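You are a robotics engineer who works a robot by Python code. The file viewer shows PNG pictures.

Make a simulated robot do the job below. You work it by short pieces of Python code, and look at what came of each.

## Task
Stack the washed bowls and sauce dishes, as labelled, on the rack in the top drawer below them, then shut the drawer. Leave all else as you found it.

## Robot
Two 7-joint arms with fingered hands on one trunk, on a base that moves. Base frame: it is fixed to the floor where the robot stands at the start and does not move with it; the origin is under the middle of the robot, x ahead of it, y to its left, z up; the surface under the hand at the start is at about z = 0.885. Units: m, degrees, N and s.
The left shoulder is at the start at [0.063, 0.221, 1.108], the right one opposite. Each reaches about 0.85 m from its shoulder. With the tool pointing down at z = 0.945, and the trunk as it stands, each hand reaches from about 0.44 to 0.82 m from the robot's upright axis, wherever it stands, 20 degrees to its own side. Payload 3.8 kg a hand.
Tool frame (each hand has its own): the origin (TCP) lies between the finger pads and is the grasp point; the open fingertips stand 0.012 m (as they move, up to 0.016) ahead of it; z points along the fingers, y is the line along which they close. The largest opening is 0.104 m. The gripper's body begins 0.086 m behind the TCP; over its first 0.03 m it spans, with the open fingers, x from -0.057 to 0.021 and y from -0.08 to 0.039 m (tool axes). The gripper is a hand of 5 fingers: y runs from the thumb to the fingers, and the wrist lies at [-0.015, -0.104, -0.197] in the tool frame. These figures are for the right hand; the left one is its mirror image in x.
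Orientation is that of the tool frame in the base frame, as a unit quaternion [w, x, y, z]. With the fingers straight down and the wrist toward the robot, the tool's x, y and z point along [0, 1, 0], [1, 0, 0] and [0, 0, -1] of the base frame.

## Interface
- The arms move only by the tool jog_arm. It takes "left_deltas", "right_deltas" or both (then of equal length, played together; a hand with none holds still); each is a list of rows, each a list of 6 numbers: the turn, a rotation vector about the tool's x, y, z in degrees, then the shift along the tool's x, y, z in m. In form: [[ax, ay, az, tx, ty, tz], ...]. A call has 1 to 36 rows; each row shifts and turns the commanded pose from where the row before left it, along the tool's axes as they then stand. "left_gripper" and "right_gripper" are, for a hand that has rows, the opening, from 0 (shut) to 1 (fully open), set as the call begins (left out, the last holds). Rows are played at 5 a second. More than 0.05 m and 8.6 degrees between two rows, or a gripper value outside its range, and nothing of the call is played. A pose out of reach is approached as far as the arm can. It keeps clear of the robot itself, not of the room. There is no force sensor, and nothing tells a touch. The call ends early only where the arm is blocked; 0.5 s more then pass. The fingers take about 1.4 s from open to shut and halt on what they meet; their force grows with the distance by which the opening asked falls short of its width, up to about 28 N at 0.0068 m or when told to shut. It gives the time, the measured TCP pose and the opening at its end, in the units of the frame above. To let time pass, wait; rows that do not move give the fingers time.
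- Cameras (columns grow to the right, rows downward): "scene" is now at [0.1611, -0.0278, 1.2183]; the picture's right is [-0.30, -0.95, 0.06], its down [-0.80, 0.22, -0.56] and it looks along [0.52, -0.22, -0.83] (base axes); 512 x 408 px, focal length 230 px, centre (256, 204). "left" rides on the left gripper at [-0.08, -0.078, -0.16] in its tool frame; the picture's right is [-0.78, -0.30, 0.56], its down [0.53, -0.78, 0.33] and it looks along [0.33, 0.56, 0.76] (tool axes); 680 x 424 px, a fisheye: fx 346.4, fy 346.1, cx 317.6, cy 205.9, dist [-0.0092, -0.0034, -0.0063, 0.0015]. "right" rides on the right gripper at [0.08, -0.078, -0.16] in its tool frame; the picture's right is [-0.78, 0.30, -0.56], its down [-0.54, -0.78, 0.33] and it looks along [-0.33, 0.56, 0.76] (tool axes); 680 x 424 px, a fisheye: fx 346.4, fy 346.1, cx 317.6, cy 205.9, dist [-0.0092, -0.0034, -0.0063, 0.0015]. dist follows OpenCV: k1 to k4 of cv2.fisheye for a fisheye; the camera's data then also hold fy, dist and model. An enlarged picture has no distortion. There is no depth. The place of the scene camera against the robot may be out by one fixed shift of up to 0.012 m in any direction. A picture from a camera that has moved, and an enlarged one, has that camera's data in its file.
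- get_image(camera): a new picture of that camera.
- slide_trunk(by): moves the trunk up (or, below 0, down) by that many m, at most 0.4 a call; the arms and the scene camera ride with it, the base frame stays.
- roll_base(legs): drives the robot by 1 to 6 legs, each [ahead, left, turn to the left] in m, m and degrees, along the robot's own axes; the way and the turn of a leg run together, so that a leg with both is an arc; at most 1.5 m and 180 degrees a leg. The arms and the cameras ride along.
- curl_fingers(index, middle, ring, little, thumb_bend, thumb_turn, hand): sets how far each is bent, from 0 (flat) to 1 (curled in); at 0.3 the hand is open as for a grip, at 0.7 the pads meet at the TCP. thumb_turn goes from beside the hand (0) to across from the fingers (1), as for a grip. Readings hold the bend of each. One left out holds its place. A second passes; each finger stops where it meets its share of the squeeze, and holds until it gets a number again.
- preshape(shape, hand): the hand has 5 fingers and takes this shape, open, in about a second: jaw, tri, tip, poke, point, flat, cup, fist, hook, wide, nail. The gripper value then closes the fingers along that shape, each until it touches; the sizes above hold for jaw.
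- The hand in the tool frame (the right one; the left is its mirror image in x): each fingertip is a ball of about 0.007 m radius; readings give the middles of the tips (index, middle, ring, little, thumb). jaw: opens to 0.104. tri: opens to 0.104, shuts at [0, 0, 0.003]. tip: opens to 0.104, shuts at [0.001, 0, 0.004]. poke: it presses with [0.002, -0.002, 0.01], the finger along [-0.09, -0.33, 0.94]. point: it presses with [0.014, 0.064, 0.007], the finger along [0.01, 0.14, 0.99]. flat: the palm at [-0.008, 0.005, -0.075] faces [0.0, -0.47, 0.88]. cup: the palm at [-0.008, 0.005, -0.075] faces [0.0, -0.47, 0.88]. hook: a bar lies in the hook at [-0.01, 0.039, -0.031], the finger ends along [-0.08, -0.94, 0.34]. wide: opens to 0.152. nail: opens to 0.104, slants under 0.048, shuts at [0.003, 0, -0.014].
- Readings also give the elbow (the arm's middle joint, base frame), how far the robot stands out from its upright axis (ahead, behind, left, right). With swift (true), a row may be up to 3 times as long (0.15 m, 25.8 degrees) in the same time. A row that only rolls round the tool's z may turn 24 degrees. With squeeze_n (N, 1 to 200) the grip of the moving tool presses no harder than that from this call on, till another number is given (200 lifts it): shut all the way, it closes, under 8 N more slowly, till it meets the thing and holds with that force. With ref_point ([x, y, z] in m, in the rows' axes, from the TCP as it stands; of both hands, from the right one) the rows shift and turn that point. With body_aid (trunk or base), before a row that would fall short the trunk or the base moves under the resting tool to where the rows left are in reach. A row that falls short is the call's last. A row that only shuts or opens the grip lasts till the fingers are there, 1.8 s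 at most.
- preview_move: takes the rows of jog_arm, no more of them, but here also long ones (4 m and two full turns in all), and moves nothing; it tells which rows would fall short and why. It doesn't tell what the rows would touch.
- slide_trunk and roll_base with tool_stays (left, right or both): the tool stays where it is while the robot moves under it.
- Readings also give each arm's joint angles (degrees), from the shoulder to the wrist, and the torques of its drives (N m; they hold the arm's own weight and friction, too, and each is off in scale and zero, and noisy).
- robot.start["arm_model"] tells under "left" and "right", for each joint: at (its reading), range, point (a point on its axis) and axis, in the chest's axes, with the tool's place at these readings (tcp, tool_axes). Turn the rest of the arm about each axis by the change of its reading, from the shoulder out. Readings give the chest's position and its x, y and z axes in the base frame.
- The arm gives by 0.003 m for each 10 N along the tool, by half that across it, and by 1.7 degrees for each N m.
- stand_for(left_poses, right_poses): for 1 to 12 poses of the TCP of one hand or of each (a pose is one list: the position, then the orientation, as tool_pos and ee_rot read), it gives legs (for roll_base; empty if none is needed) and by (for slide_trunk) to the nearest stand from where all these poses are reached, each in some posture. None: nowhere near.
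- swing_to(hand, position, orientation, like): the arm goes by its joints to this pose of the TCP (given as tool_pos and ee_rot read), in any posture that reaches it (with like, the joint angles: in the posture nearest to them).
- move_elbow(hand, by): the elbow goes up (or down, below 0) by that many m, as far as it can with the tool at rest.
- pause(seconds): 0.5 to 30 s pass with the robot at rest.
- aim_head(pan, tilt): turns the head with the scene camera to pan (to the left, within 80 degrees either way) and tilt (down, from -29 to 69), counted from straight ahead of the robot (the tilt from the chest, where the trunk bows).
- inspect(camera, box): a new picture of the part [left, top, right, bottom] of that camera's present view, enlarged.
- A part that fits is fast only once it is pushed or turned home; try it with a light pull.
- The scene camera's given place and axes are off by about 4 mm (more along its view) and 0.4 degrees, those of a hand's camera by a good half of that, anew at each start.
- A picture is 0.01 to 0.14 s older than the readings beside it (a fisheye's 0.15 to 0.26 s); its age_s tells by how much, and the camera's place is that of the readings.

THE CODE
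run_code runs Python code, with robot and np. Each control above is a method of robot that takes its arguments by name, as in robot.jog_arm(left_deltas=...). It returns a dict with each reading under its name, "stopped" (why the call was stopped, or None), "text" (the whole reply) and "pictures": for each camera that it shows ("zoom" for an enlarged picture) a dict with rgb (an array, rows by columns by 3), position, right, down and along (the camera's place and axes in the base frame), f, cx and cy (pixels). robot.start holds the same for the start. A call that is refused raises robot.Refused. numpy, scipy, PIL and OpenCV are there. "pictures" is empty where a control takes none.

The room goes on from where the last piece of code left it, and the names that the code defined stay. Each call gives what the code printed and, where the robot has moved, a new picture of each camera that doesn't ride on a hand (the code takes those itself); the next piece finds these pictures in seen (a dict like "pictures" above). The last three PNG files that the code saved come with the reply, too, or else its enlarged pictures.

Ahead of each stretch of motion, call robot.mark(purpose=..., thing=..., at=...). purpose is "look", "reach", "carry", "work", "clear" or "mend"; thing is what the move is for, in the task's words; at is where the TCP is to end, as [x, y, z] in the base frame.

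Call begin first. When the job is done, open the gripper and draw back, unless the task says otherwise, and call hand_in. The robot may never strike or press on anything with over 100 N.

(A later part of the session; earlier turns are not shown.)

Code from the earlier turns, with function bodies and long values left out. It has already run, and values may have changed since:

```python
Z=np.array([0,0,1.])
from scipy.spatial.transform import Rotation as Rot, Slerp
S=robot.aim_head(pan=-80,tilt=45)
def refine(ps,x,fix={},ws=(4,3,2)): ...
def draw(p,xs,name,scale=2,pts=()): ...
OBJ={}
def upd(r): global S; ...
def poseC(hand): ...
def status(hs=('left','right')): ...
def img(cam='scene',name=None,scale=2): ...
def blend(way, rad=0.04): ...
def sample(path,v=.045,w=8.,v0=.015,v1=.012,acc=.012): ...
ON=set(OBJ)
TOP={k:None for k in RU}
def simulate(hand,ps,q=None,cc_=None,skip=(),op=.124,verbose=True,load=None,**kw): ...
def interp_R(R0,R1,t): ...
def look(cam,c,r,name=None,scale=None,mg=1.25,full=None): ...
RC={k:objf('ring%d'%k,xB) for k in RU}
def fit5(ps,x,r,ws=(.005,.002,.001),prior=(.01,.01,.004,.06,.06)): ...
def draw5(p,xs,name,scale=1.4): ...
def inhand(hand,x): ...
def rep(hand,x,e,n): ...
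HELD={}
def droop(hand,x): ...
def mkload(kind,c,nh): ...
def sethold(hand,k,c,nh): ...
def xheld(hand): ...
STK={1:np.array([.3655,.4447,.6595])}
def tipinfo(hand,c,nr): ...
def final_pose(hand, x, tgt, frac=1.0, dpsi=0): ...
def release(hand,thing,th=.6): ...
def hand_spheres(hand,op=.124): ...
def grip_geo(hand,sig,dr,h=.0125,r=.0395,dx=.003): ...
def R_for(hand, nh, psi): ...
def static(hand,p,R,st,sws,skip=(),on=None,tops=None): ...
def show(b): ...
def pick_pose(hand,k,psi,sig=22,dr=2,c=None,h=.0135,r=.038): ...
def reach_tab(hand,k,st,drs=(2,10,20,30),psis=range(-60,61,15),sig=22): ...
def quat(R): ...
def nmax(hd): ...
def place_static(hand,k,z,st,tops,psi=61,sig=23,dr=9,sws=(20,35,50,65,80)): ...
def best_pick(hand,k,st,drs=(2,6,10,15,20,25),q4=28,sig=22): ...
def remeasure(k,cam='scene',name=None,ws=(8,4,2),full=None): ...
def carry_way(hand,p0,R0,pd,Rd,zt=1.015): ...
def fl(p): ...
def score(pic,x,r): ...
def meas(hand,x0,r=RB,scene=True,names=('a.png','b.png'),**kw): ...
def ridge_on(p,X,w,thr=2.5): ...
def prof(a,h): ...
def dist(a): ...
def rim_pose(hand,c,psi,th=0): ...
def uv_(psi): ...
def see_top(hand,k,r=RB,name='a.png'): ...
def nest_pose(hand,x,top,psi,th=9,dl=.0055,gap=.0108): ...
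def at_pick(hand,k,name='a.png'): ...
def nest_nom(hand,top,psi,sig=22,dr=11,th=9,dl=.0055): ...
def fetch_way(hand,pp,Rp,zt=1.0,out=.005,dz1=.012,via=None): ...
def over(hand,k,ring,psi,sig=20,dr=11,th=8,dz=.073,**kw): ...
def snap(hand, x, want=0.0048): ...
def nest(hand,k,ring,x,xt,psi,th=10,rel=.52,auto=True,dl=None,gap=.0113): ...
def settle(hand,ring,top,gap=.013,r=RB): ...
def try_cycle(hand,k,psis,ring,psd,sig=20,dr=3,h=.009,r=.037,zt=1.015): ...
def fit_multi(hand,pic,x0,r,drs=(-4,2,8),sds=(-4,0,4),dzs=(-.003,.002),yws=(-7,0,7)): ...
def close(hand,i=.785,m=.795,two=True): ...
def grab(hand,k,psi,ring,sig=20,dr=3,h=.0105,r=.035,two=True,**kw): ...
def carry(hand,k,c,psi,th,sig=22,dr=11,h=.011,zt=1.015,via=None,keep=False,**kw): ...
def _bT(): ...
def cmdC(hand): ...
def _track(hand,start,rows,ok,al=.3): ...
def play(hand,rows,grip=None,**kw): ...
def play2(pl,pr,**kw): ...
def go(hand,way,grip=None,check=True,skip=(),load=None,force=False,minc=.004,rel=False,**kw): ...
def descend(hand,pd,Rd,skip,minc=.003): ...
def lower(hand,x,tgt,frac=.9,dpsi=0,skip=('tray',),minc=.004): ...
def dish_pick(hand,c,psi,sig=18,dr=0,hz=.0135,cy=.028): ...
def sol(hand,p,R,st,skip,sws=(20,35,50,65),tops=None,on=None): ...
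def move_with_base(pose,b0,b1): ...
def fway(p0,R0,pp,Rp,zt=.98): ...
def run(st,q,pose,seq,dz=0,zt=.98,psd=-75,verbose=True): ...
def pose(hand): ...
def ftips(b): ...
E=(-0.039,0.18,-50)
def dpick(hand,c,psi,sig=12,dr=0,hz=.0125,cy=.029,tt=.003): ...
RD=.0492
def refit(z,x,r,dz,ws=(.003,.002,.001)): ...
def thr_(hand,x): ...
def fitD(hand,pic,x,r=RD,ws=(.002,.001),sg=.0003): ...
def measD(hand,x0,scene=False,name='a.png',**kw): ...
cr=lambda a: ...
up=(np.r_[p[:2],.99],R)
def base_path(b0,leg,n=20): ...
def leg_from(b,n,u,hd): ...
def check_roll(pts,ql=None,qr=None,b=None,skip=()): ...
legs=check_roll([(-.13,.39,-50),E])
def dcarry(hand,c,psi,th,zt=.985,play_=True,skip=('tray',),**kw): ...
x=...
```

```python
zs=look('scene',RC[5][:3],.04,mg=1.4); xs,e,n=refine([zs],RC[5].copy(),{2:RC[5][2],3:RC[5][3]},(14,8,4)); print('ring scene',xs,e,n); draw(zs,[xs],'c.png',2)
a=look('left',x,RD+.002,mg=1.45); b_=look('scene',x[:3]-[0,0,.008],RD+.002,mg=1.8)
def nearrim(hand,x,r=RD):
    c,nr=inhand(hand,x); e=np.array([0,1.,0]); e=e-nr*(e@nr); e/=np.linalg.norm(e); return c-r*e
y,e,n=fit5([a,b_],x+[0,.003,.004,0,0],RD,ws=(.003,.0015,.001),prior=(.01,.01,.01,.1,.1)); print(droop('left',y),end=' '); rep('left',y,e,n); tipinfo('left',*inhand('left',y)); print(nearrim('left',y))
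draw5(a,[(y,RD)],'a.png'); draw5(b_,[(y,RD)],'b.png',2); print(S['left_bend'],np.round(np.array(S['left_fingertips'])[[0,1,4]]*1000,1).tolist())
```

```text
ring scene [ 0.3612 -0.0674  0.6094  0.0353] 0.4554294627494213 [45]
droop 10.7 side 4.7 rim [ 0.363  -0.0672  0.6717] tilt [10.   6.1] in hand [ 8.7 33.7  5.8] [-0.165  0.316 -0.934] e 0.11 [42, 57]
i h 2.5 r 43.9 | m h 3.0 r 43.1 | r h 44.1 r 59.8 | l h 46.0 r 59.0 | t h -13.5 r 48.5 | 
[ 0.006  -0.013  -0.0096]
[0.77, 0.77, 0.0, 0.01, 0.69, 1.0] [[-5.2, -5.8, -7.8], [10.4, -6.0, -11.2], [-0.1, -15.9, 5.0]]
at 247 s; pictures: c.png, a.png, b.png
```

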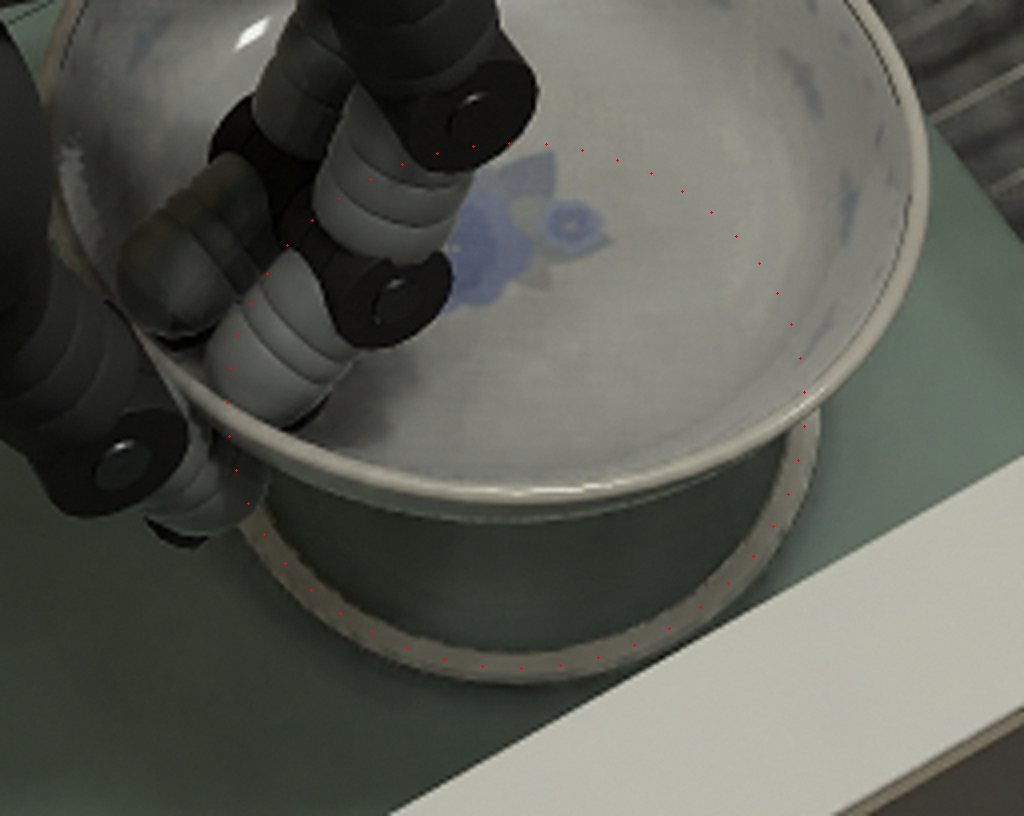

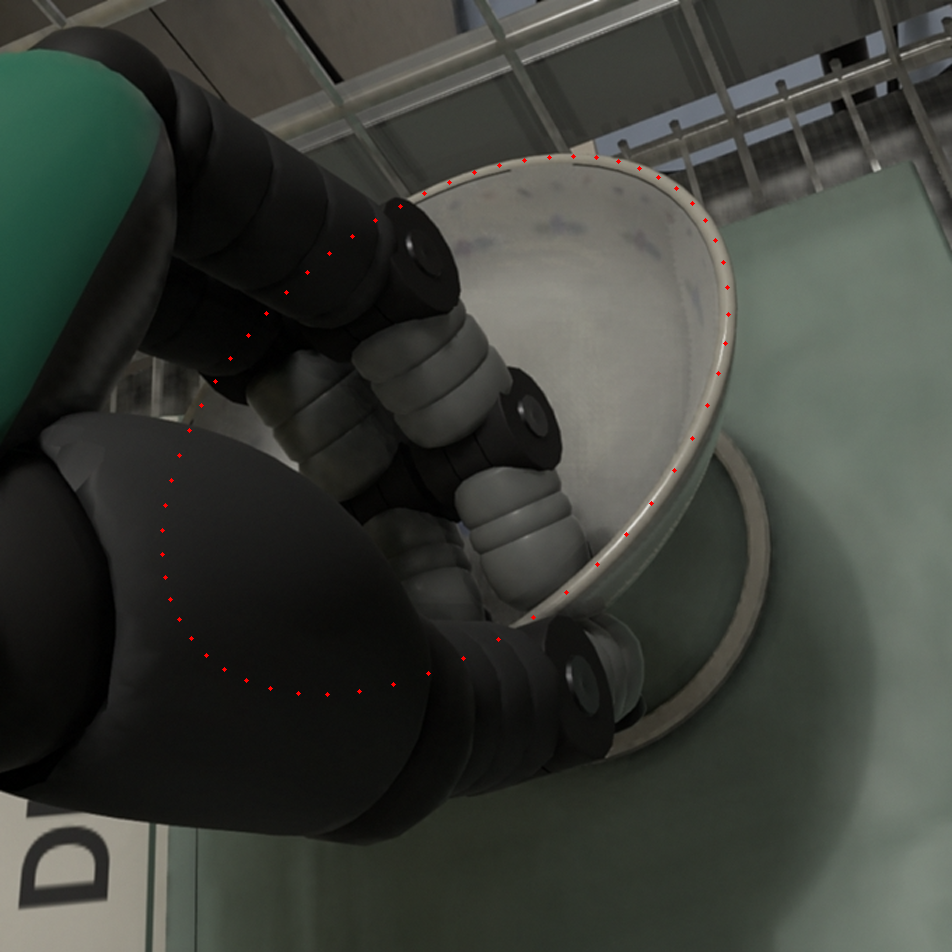

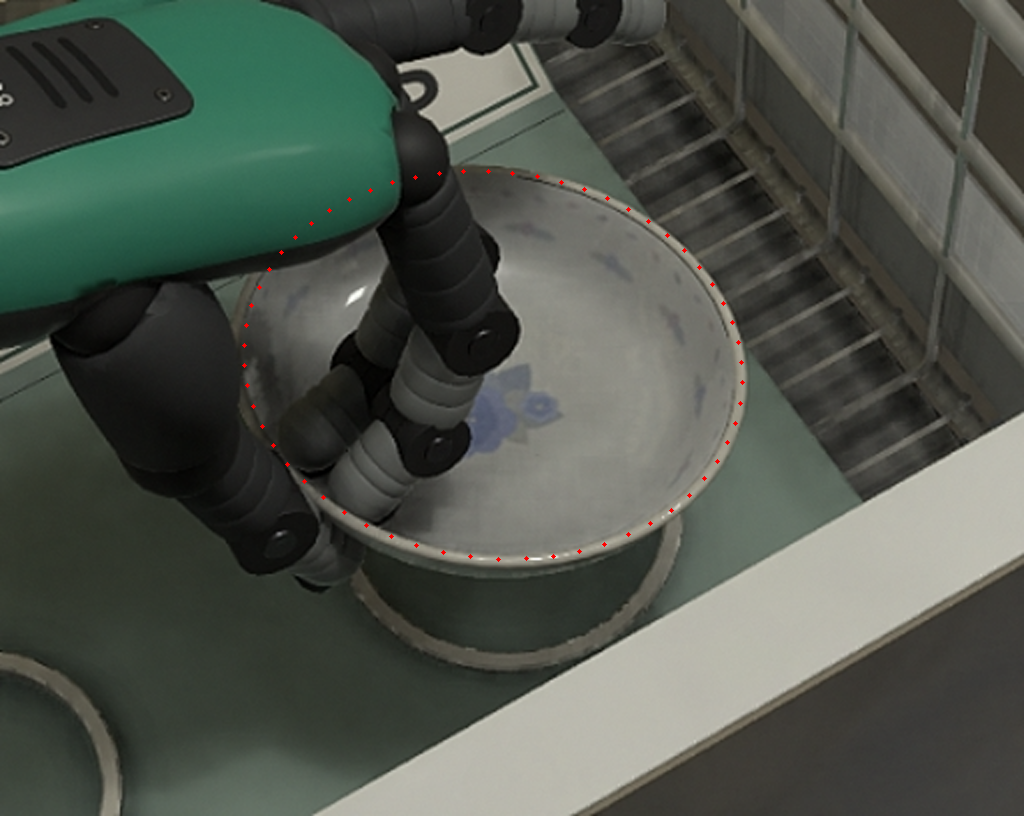

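```python
x=y.copy(); RD=.0497
p,R=poseC('left'); c,nh=inhand('left',x); sethold('left','dL',c,nh); HELD['left']['h']=.027
nw=R@nh; ax=np.cross(nw,Z); s=np.linalg.norm(ax); R2=Rot.from_rotvec(ax/s*np.arcsin(s)*.4).as_matrix()@R
NR=np.array([.0055,-.0158,-.0105]); e=R2[:,1].copy(); e[2]=0; e/=np.linalg.norm(e); cw=R2@(c-NR); cw[2]=0; cw/=np.linalg.norm(cw); print(e,cw)
pd=np.array([.3622,-.0672,.6305])-cw*.0492-R2@NR; print(pd,'thumb z',(pd+R2@np.array(S['left_fingertips'][4]))[2])
descend('left',pd,R2,('tray',)); status(['left'])
a=look('left',[.362,-.067,.631],RD+.002,mg=1.45); b_=look('scene',[.362,-.067,.625],RD+.002,mg=1.8)
y,e,n=fit5([a,b_],np.array([.362,-.067,.631,0,0]),RD,ws=(.005,.003,.0015,.001),prior=(.01,.01,.01,.1,.1)); print(droop('left',y),end=' '); rep('left',y,e,n); tipinfo('left',*inhand('left',y))
draw5(a,[(y,RD)],'a.png'); draw5(b_,[(y,RD)],'b.png',2)
```

```text
[ 0.1286 -0.9917  0.    ] [ 0.118 -0.993  0.   ]
[ 0.351  -0.0365  0.625 ] thumb z 0.6169433045824423
  rows 4 clear 33 panel sph 17 row 3 | load 9000 None None| err 0.0 | lim j4 30 | dq 5 | q [ 26.  64. -62. 106.  47. -10.  17.] elb [0.4  0.39 0.97]
asked [ 0.351  -0.0365  0.625 ] is [ 0.3489 -0.0352  0.6235] [5.55, 7.01, 5.77, 2.6, -0.12, 1.18, 0.0] [0.77, 0.78, 0.0, 0.01, 0.69, 1.0]
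t 248.3 base [ -0.0385   0.1769 -50.7589] chest [-0.0251  0.1593  1.1167] stopped None
left [ 0.3489 -0.0352  0.6235] y [ 0.13 -0.97  0.2 ] z [-0.2  -0.23 -0.95] open 0.0027 q [25.5, 63.9, -61.5, 106.2, 46.8, -9.9, 17.5] elb [0.397 0.387 0.965]
droop 1.7 side 1.1 rim [ 0.3619 -0.0674  0.6324] tilt [1.5 1.3] in hand [ 8.1 34.8 -3.7] [-0.204  0.233 -0.951] e 0.10 [45, 38]
i h -2.9 r 42.8 | m h -2.5 r 42.6 | r h 28.9 r 63.9 | l h 32.0 r 61.7 | t h -18.4 r 48.7 |
at 248 s; pictures: scene, a.png, b.png
```

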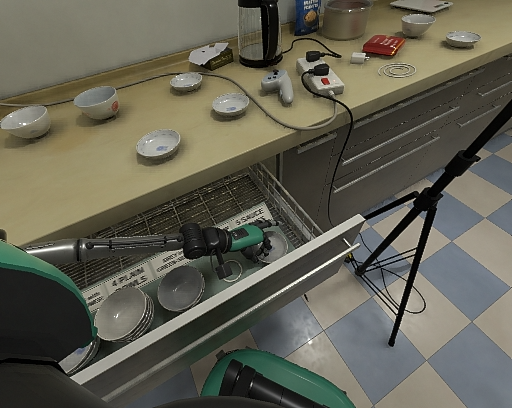

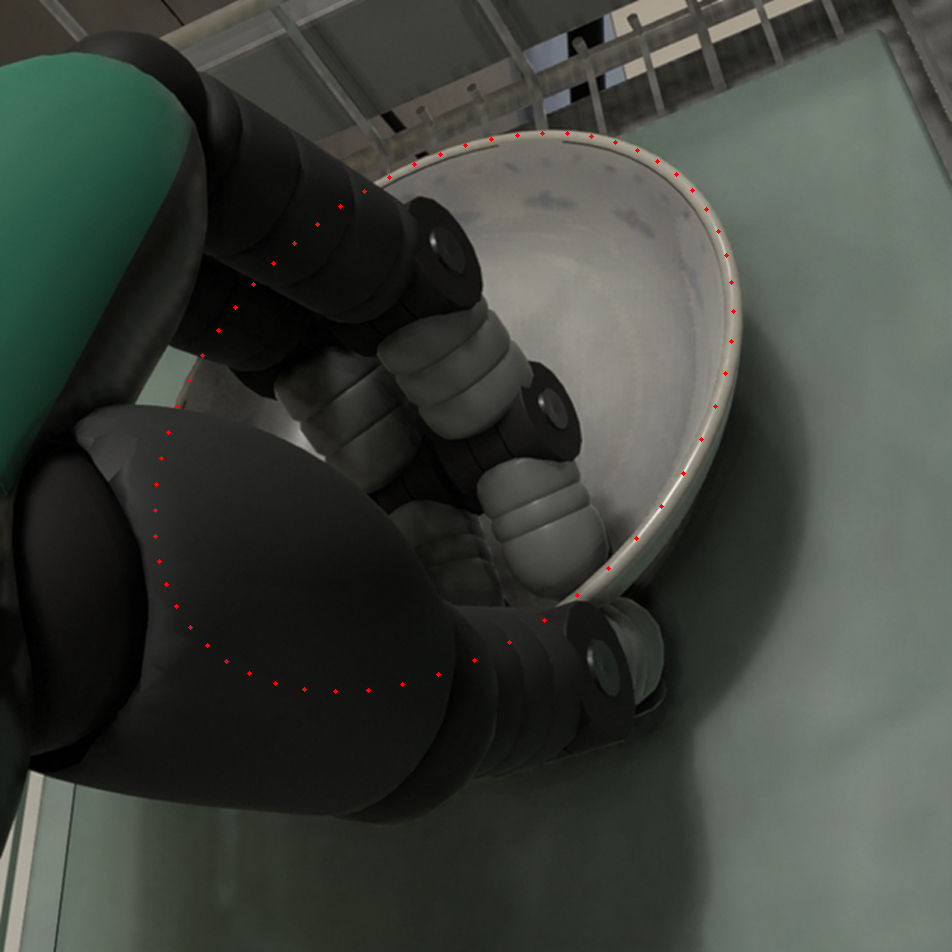

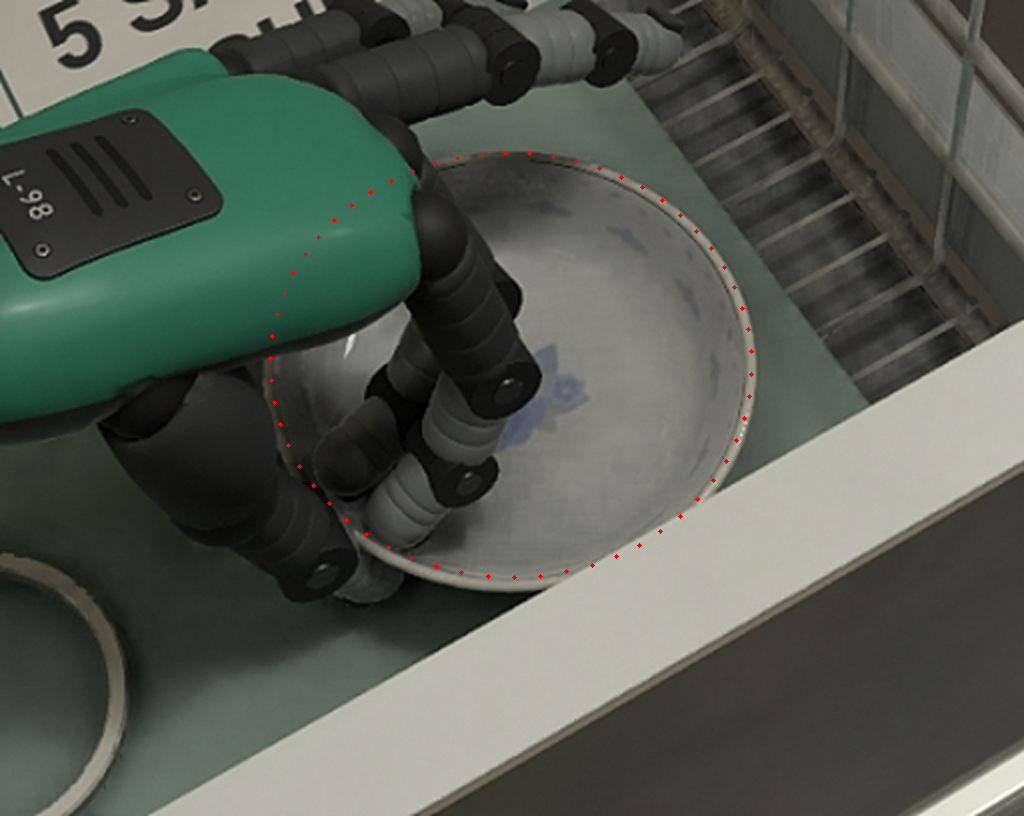

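```python
def drelease(hand,th=.51,i=.75,m=.752):
    robot.mark(purpose='clear',thing='sauce dish',at=fl(poseC(hand)[0]+[0,0,.1]))
    upd(robot.curl_fingers(hand=hand,index=i,middle=m,thumb_bend=th)); print(S['time'],S[hand+'_bend'],np.round(np.array(S[hand+'_fingertips'])[[0,1,4]]*1000).tolist(),poseC(hand)[0]); HELD.pop(hand,None)
def both_fit(hand,x0,r=None,ws=(.005,.003,.0015,.001),names=('a.png','b.png'),prior=(.01,.01,.01,.1,.1)):
    r=r or RD; a=look(hand,x0[:3],r+.002,mg=1.45); b_=look('scene',x0[:3]-[0,0,.006],r+.002,mg=1.7)
    for nm,ps in (('hand',[a]),('scene',[b_]),('both',[a,b_])):
        y,e,n=fit5(ps,x0,r,ws=ws,prior=prior); print(nm,droop(hand,y),end=' '); rep(hand,y,e,n)
    tipinfo(hand,*inhand(hand,y))
    if names: draw5(a,[(y,r)],names[0]); draw5(b_,[(y,r)],names[1],2)
    return y
drelease('left'); y=both_fit('left',np.array([.361,-.067,.631,0,0]),.0502)
```

```text
249.4 [0.76, 0.75, 0.0, 0.01, 0.38, 1.0] [[-5.0, -4.0, -5.0], [10.0, -3.0, -8.0], [4.0, -51.0, 1.0]] [ 0.3485 -0.0364  0.6249]
hand droop 0.6 side -0.2 rim [ 0.3635 -0.0645  0.6322] tilt [ 0.6 -0.1] in hand [10.6 30.7 -3.6] [-0.225  0.213 -0.951] e 0.07 [49]
scene droop -0.1 side 0.1 rim [ 0.363  -0.068   0.6284] tilt [-0.1  0.1] in hand [10.7 33.3  0.9] [-0.221  0.201 -0.955] e 0.08 [48]
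both droop -0.6 side 0.4 rim [ 0.364  -0.0681  0.6279] tilt [-0.7  0.3] in hand [11.8 33.3  1.1] [-0.217  0.192 -0.957] e 0.14 [46, 52]
i h 2.6 r 41.0 | m h 1.9 r 37.4 | r h 32.0 r 64.3 | l h 35.7 r 60.9 | t h -13.9 r 83.4 |
at 249 s; pictures: scene, a.png, b.png
```

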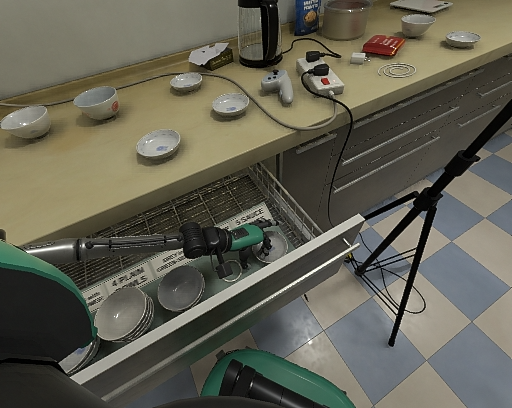

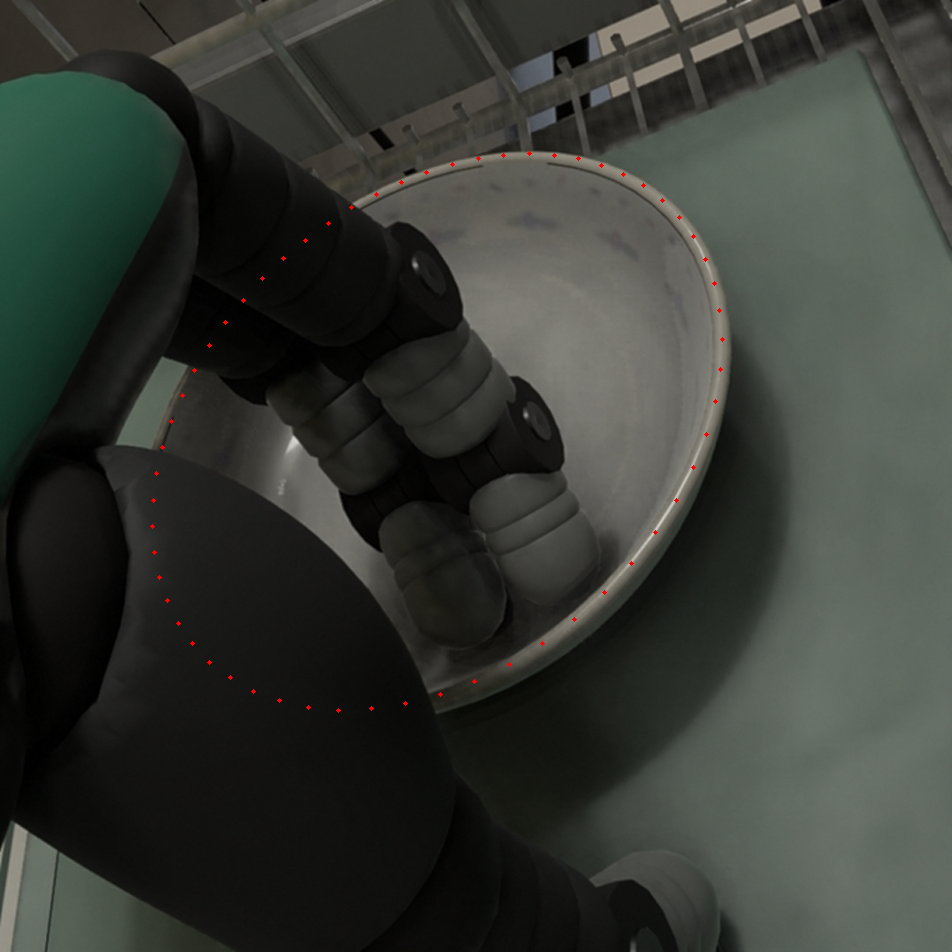

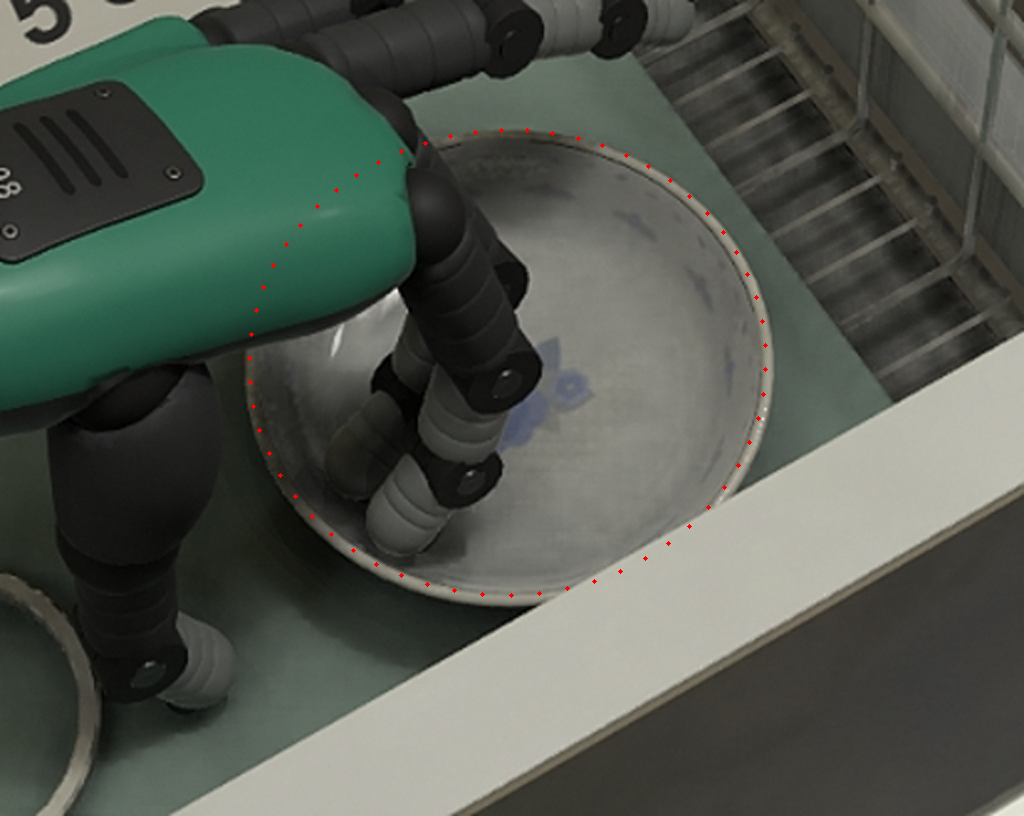

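```python
STK[5]=np.array([.3635,-.0665,.6305]); TOP[5]=.6305; RD=.05
full=img('scene')
for k in ('dA','dC','dB'):
    OBJ[k][3]=.0503; xx=remeasure(k,full=full)
def dfetch(hand,pp,Rp,zt=.975,hov=.02,p0R0=None):
    p0,R0=p0R0 or cmdC(hand); w=[]
    if p0[2]<.8: w=[(np.r_[p0[:2],.80],R0,.02),(np.r_[p0[:2]+[.01,0],zt],interp_R(R0,Rp,.1),.08)]
    return w+[(np.r_[pp[:2],zt],Rp,.035),(pp+[0,0,hov],Rp)]
q=None; P0=cmdC('left'); on=set(ON)
for i,(k,psi,dr) in enumerate((('dA',-35,0),('dC',-35,0),('dB',-8,6))):
    pp,Rp=dpick('left',OBJ[k],psi,12,dr,.0105,.03,.002); ps=sample(blend([P0]+dfetch('left',pp,Rp,hov=0,p0R0=P0))); print(k,'fetch',end=''); q=simulate('left',ps,q=q,skip=(k,'tray','s5'),on=on)[0]; on.discard(k)
    pd,Rd=dpick('left',[.3635,-.0665,.657+.008*i],-82,12,-3,.0105,.03,.002)
    ps=sample(blend([(pp,Rp),(np.r_[pp[:2],.975],Rp,.045),(np.r_[pd[:2],.975],interp_R(Rp,Rd,.9),.085),(np.r_[pd[:2],.83],Rd,.02),(pd,Rd)]),v=.04); print(k,'carry',end=''); q=simulate('left',ps[2:],q=q,skip=('tray','s5'),on=on,load=mkload('d',np.array([.006,.031,.002]),np.array([-.21,.26,-.94])))[0]; P0=(pd,Rd)
```

```text
dA scene [0.5961 0.0846] was [0.5967 0.085 ] d [-0.6 -0.4] e 0.67 [83]
dC scene [ 0.6573 -0.1307] was [ 0.6578 -0.1303] d [-0.5 -0.4] e 0.89 [85]
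dB scene [ 0.8729 -0.0743] was [ 0.8739 -0.0742] d [-1.  -0.1] e 0.53 [85]
dA fetch  rows 18 clear 6 counter sph 28 row 17 | load 9000 None None| err 0.1 | lim j4 5 | dq 8 | q [ 43. 114. -48. 122.  84. -32.  45.] elb [0.36 0.47 1.21]
dA carry  rows 16 clear 27 sideR sph 35 row 12 | load 35 counter 0| err 0.1 | lim j4 11 | dq 16 | q [ 20.  57. -43. 109.  55. -41.   8.] elb [0.38 0.38 0.94]
dC fetch  rows 18 clear 6 counter sph 28 row 17 | load 9000 None None| err 0.1 | lim j4 12 | dq 8 | q [ 60.  51. -35.  86.  51. -72.  38.] elb [0.44 0.28 1.  ]
dC carry  rows 17 clear 27 sideR sph 35 row 13 | load 34 counter 0| err 0.1 | lim j4 11 | dq 9 | q [ 20.  57. -42. 110.  55. -42.   9.] elb [0.38 0.38 0.94]
dB fetch  rows 22 clear 2 counter sph 28 row 21 | load 9000 None None| err 0.1 | lim j4 11 | dq 20 | q [ 88.  32. -37.  20.  32. -51.  33.] elb [0.44 0.16 1.08]
dB carry  rows 22 clear 27 sideR sph 35 row 18 | load 39 counter 0| err 0.1 | lim j4 10 | dq 19 | q [ 18.  57. -39. 112.  55. -43.   9.] elb [0.38 0.38 0.94]
at 249 s; pictures: 690_zoom.png, 691_zoom.png, 692_zoom.png
```

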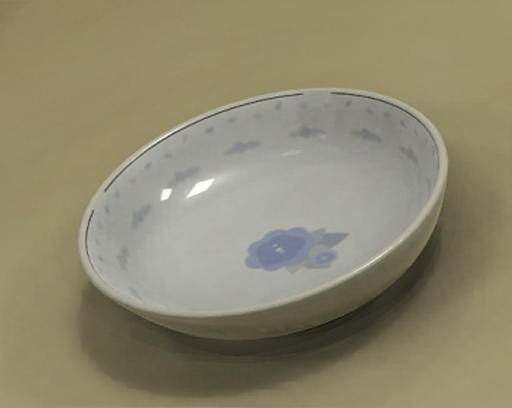

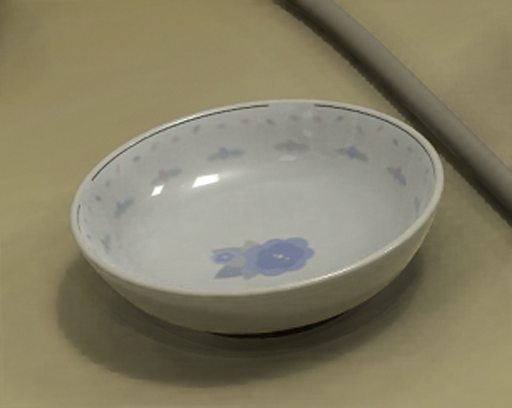

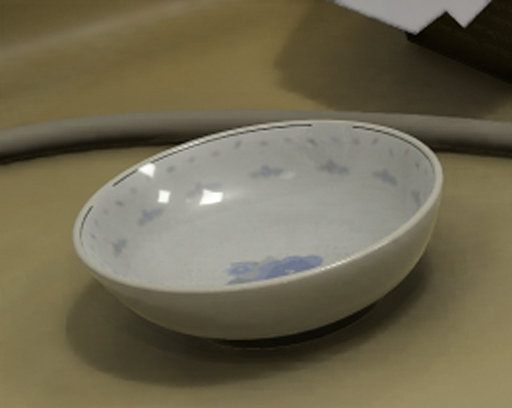

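```python
LD=mkload('d',np.array([.006,.031,.002]),np.array([-.21,.26,-.94]))
def dsim(k,psi,dr,q,P0,lev,on,sig=12,psd=-82):
    pp,Rp=dpick('left',OBJ[k],psi,sig,dr,.0105,.03,.002); ps=sample(blend([P0]+dfetch('left',pp,Rp,hov=0,p0R0=P0))); print(k,psi,'fetch',end=''); q=simulate('left',ps,q=q,skip=(k,'tray','s5'),on=on)[0]; on=on-{k}
    pd,Rd=dpick('left',[.3635,-.0665,.657+.008*lev],psd,sig,dr-3,.0105,.03,.002)
    ps=sample(blend([(pp,Rp),(np.r_[pp[:2],.975],Rp,.045),(np.r_[pd[:2],.975],interp_R(Rp,Rd,.9),.085),(np.r_[pd[:2],.83],Rd,.02),(pd,Rd)]),v=.04); print('      carry',end=''); q=simulate('left',ps[2:],q=q,skip=('tray','s5'),on=on,load=LD)[0]
    return q,(pd,Rd),on
for psi in (-15,-25,-50,-65): dsim('dA',psi,0,None,cmdC('left'),0,set(ON))
```

```text
dA -15 fetch  rows 20 clear 6 counter sph 28 row 19 | load 9000 None None| err 0.1 | lim j4 3 | dq 7 | q [ 42. 110. -43. 128.  62. -48.  83.] elb [0.37 0.47 1.19]
      carry  rows 18 clear 27 sideR sph 35 row 14 | load 32 counter 0| err 0.1 | lim j4 9 | dq 15 | q [ 22.  58. -46. 109.  55. -40.  10.] elb [0.39 0.38 0.94]
dA -25 fetch  rows 19 clear 6 counter sph 28 row 18 | load 9000 None None| err 0.1 | lim j4 4 | dq 8 | q [ 42. 113. -46. 126.  70. -38.  67.] elb [0.36 0.47 1.2 ]
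      carry  rows 17 clear 27 sideR sph 35 row 13 | load 32 counter 0| err 0.1 | lim j4 10 | dq 16 | q [ 20.  57. -43. 109.  55. -41.   9.] elb [0.38 0.38 0.94]
dA -50 fetch  rows 18 clear 6 counter sph 28 row 17 | load 9000 None None| err 0.1 | lim j4 5 | dq 10 | q [ 48. 111. -52. 115. 108. -34.   8.] elb [0.36 0.48 1.19]
      carry  rows 17 clear 27 sideR sph 35 row 13 | load 33 counter 0| err 0.1 | lim j4 11 | dq 11 | q [ 23.  58. -47. 109.  55. -39.  10.] elb [0.39 0.38 0.95]
dA -65 fetch  rows 18 clear 6 counter sph 28 row 17 | load 9000 None None| err 0.1 | lim j4 6 | dq 12 | q [ 51. 106. -53. 106. 123. -43. -20.] elb [0.38 0.47 1.17]
      carry  rows 17 clear 27 sideR sph 35 row 13 | load 33 counter 0| err 0.1 | lim j4 12 | dq 9 | q [ 26.  60. -50. 109.  56. -38.  12.] elb [0.4  0.37 0.95]
at 249 s; pictures: none, as the robot has not moved
```

```python
OBJ['dA'][:2]=[.5961,.0846]; OBJ['dC'][:2]=[.6573,-.1307]; OBJ['dB'][:2]=[.8729,-.0743]
for k in ('dA','dB','dC','dR'): OBJ[k][3]=.0499
def dreach(hand,k,psi,dr=0,sig=12,hov=.02,**kw):
    pp,Rp=dpick(hand,OBJ[k],psi,sig,dr,.0105,.03,.002); robot.mark(purpose='reach',thing='sauce dish',at=fl(pp))
    if not go(hand,dfetch(hand,pp,Rp,hov=hov,**kw),skip=(k,'tray','s5'),v1=.008,v0=.01,minc=.002): return None
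    status([hand]); print(S[hand+'_bend'],np.round(np.array(S[hand+'_fingertips'])[[0,1,4]]*1000,1).tolist()); xk=at_pick(hand,k); print('tilt',np.degrees(xk[3:]).round(1)); return xk
xk=dreach('left','dA',-55)
```

```text
rows 18 clear 26 counter sph 28 row 17 | load 9000 None None| err 0.1 | lim j4 6 | dq 11 | q [ 51. 111. -51. 112. 115. -39.  -2.] elb [0.36 0.48 1.18]
   track left [-4.  -0.3 -1.5] [ 0.09  0.2  -0.03]
t 253.4 base [ -0.0385   0.1769 -50.7589] chest [-0.0235  0.1582  1.114 ] stopped None
left [0.5732 0.1077 0.92  ] y [ 0.57 -0.82 -0.  ] z [-0.17 -0.12 -0.98] open 0.035 q [51.8, 111.2, -51.5, 113.4, 114.7, -39.3, -1.1] elb [0.364 0.478 1.183]
[0.75, 0.75, 0.0, 0.01, 0.38, 1.0] [[-5.8, -3.5, -3.6], [10.6, -3.7, -5.7], [2.8, -52.9, 0.2]]
dA seen [0.5964 0.086  0.9113] d [ 0.3  1.4 -0.7] e 0.03 [55] in hand [ 8.2 31.1  7. ]
i h 13.8 r 36.3 | m h 12.5 r 35.0 | r h 24.7 r 73.1 | l h 33.3 r 69.7 | t h 9.1 r 84.0 | 
tilt [-0.8 -0. ]
at 253 s; pictures: scene, a.png
```

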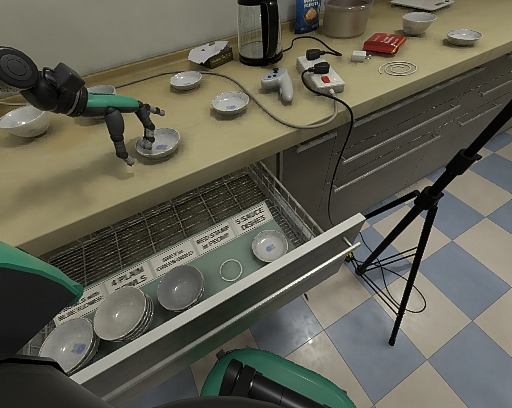

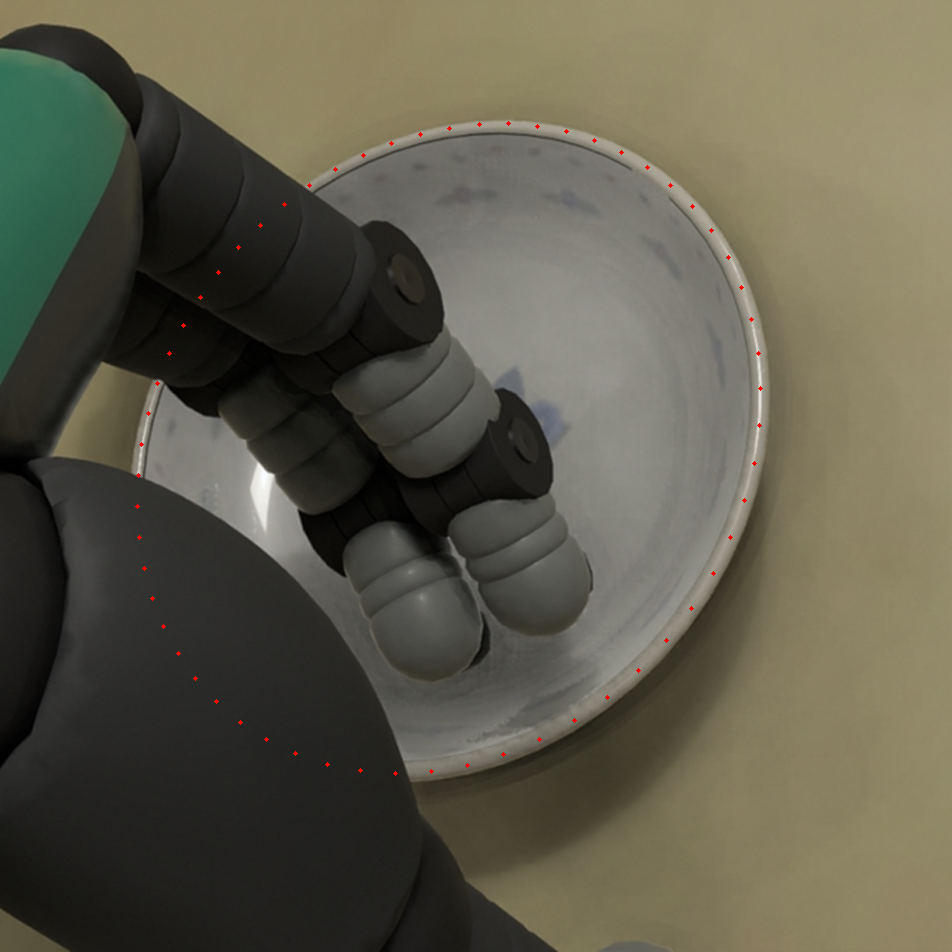

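```python
def dpinch(hand,k,xk,psi,dr=0,sig=12,hz=.0105,cy=.0275,i=.767,m=.769):
    pp,Rp=dpick(hand,np.r_[xk[:2],xk[2]*.5+.912*.5],psi,sig,dr,hz,cy,.002); want=Rp.T@(np.r_[xk[:2],xk[2]*.5+.912*.5]-pp)
    go(hand,[(pp,Rp)],skip=(k,),v=.012,v0=.008,v1=.004,minc=.0005,rel=True); print('asked',pp,'is',poseC(hand)[0])
    OBJ[k][:2]=xk[:2]; x2=at_pick(hand,k,None); c,nr=inhand(hand,x2); d=c-want; print('off',(d*1000).round(1),'tilt',np.degrees(x2[3:]).round(1))
    if abs(d[1])<.0035 and abs(d[0])<.005 and abs(d[2])<.0025 and np.degrees(np.hypot(*x2[3:]))<4:
        close(hand,i,m,two=False); return x2,True
    print('NOT CLOSED'); return x2,False
x2,ok=dpinch('left','dA',xk,-55)
if ok: y=both_fit('left',np.r_[x2[:3]+uv_(-55)*.003,0,0],.05,prior=(.01,.01,.002,.1,.1)); print(poseC('left')[0])
```

```text
rows 3 clear 5 counter sph 28 row 2 | load 9000 None None| err 0.0 | lim j4 31 | dq 1 | q [ 51. 110. -53. 112. 114. -37.  -2.] elb [0.37 0.47 1.18]
asked [0.579  0.1074 0.9011] is [0.5828 0.1073 0.9023]
Traceback (most recent call last):
  File "code191", line 4, in dpinch
    OBJ[k][:2]=xk[:2]; x2=at_pick(hand,k,None); c,nr=inhand(hand,x2); d=c-want; print('off',(d*1000).round(1),'tilt',np.degrees(x2[3:]).round(1))
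                          ~~~~~~~^^^^^^^^^^^^^
  File "code135", line 10, in at_pick
    x,e,n=fit5([z],np.r_[OBJ[k][:3],0,0],r,ws=(.005,.002,.001),prior=(.01,.01,.0015,.004,.004)); draw5(z,[(x,r)],name)
                                                                                                 ~~~~~^^^^^^^^^^^^^^^^
  File "code62", line 26, in draw5
    overlay(p,[circ5(x,r,60) for x,r in xs],name,scale)
    ~~~~~~~^^^^^^^^^^^^^^^^^^^^^^^^^^^^^^^^^^^^^^^^^^^^
  File "code31", line 16, in overlay
    Image.fromarray(im).save(name)
    ~~~~~~~~~~~~~~~~~~~~~~~~^^^^^^
ValueError: unknown file extension:
at 254 s; pictures: scene, 699_zoom.png
```

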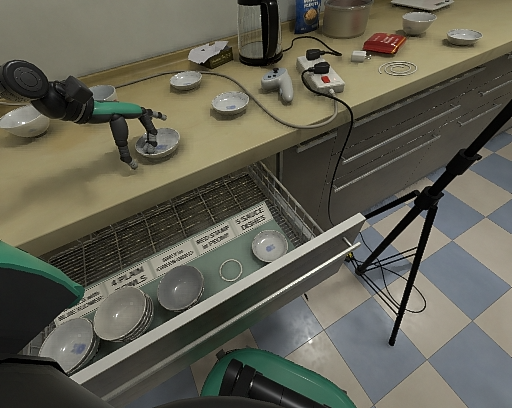

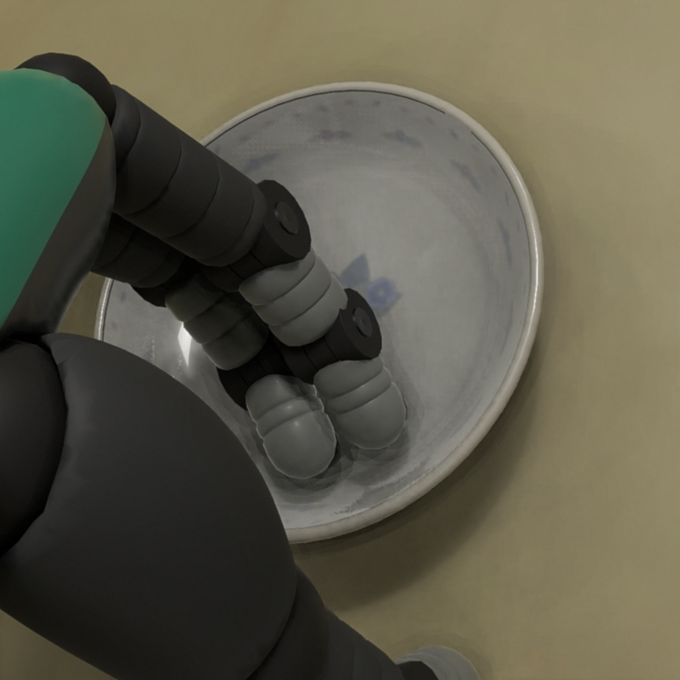

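```python
x2=at_pick('left','dA','a.png'); print(np.degrees(x2[3:]).round(1),poseC('left')[0])
```

```text
dA seen [0.5983 0.0853 0.9096] d [ 1.9 -0.7 -2.4] e 0.04 [56] in hand [-1.4 27.  -7. ]
i h -2.3 r 30.9 | m h -3.4 r 32.8 | r h 9.7 r 79.4 | l h 18.2 r 77.1 | t h -7.3 r 80.0 | 
[-0.9 -0. ] [0.5828 0.1073 0.9023]
at 254 s; pictures: a.png
```

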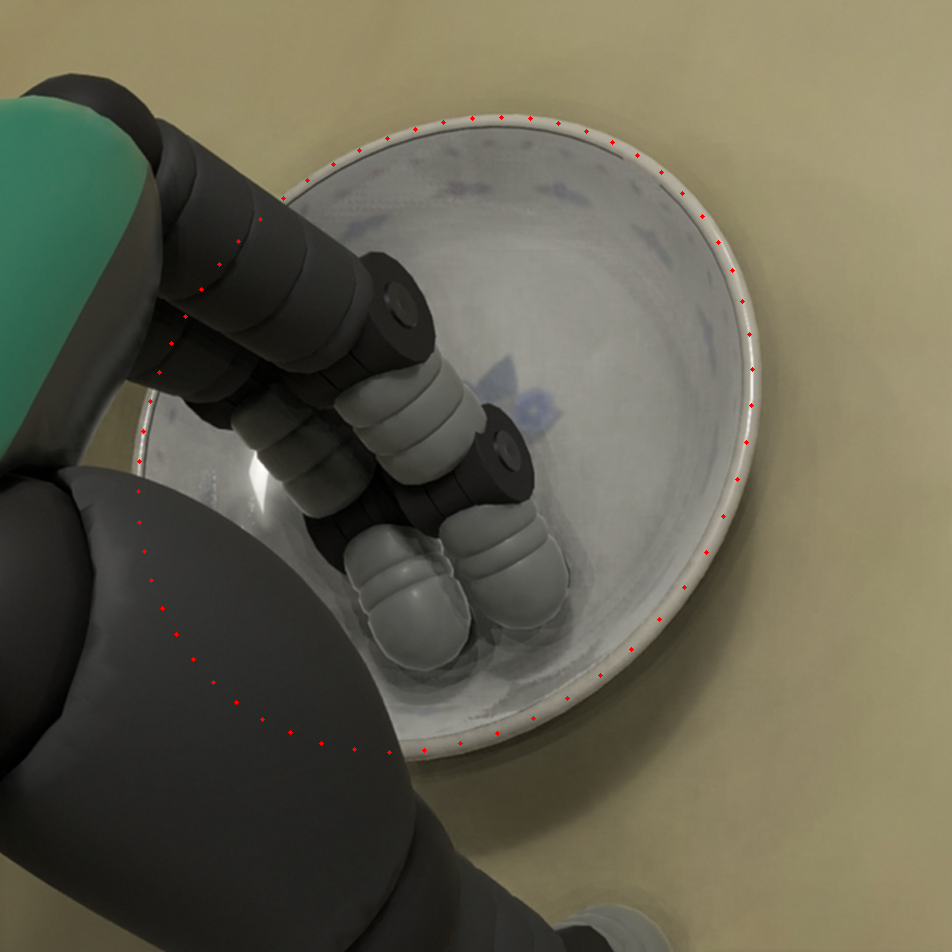

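```python
close('left',.763,.765,two=False)
a=look('left',x2[:3],.052,mg=1.45); y,e,n=fit5([a],np.r_[x2[:2]+uv_(-55)[:2]*.004,.912,0,0],.049,ws=(.005,.002,.001),prior=(.01,.01,.0005,.1,.1)); print(droop('left',y),end=' '); rep('left',y,e,n); tipinfo('left',*inhand('left',y)); draw5(a,[(y,.049)],'a.png'); print(poseC('left')[0])
look('scene',y[:3],.06,name='b.png',mg=1.3)
```

```text
255.6 [0.75, 0.75, 0.0, 0.01, 0.67, 1.0] [[-6.5, -4.7, -4.3], [11.1, -1.8, -5.1], [0.7, -16.8, 4.6]]
droop -1.2 side -0.1 rim [0.6041 0.0806 0.9123] tilt [-1.  -0.8] in hand [ 1.7 32.7 -7.2] [-0.204 -0.009 -0.979] e 0.05 [50]
i h -0.8 r 38.3 | m h -3.7 r 35.6 | r h 9.8 r 73.0 | l h 18.2 r 71.3 | t h -10.9 r 49.7 | 
[0.5829 0.1055 0.9052]
at 256 s; pictures: scene, a.png, b.png
```

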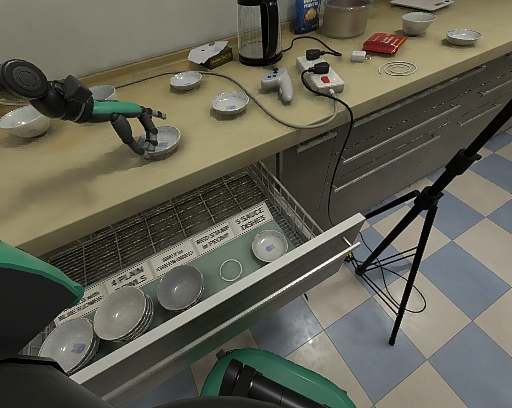

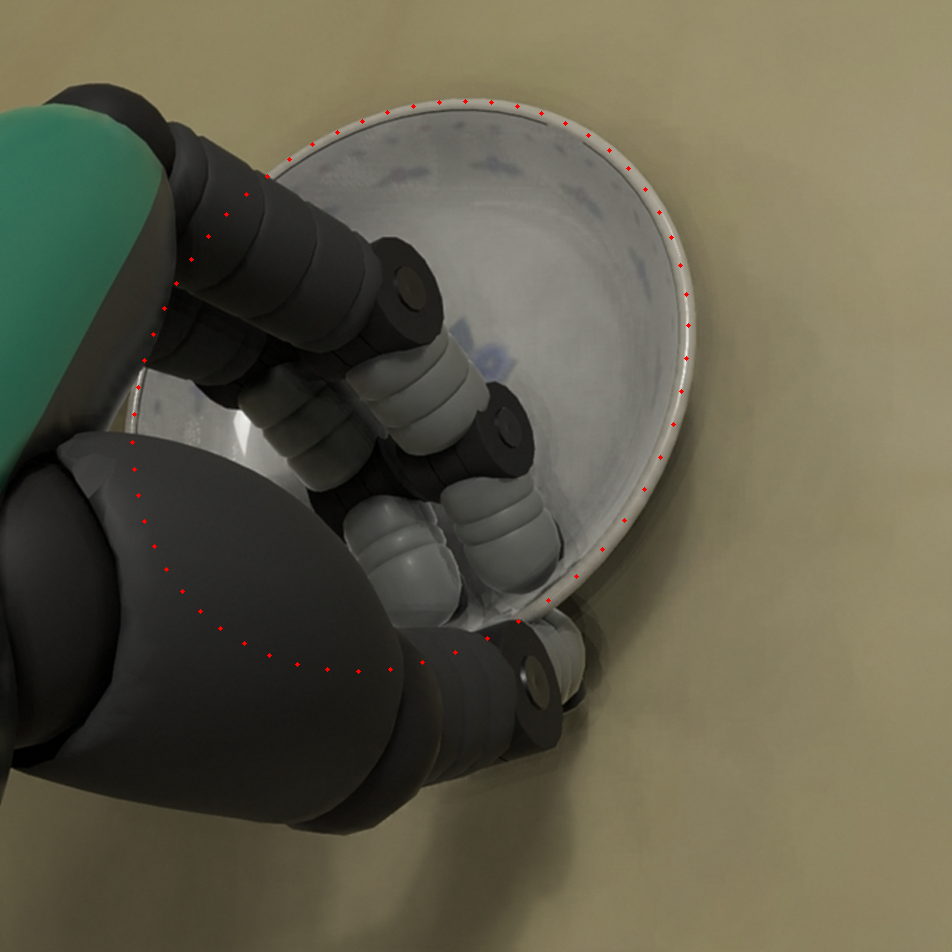

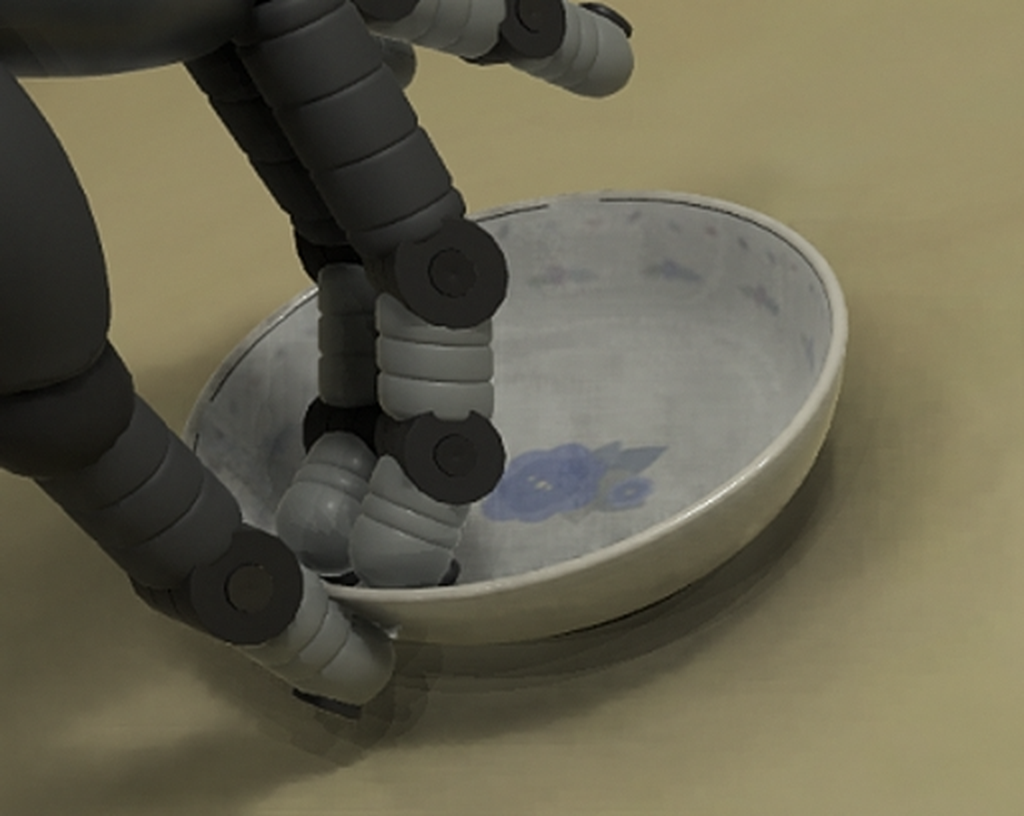

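```python
sethold('left','dA',*inhand('left',y)); ON.discard('dA')
robot.mark(purpose='carry',thing='sauce dish',at=fl([.355,-.04,.645]))
p,R=cmdC('left'); go('left',[(p+[0,0,.032],R)],skip=('dA','counter'),v=.012,v1=.006,v0=.008)
print(S['left_bend'],np.round(np.array(S['left_fingertips'])[[0,1,4]]*1000,1).tolist())
x=meas('left',xheld('left'),r=.0495,drs=(0,10,20),sds=(-4,4))
```

```text
rows 4 clear 121 dC sph 35 row 0 | load 9000 None None| err 0.0 | lim j4 32 | dq 1 | q [ 52. 111. -50. 111. 115. -42.  -2.] elb [0.36 0.48 1.18]
[0.74, 0.75, 0.0, 0.01, 0.69, 1.0] [[-6.2, -0.9, -4.2], [10.2, -2.1, -6.9], [-0.1, -13.8, 4.7]]
droop 20.5 side -1.3 score 41 rim [0.6089 0.0806 0.9231] tilt [17.6 10.7] in hand [ 8.5 37.6  8.8] [-0.215  0.352 -0.911] e 0.07 [46]
i h 1.4 r 43.2 | m h -0.1 r 42.8 | r h 45.8 r 56.0 | l h 45.7 r 59.0 | t h -12.5 r 50.8 | 
  scene droop 20.4 side 0.0 rim [0.6061 0.0803 0.9252] tilt [16.7 11.7] in hand [ 5.6 36.2  7.3] [-0.191  0.35  -0.917] e 0.08 [58]
at 257 s; pictures: scene, a.png, b.png
```

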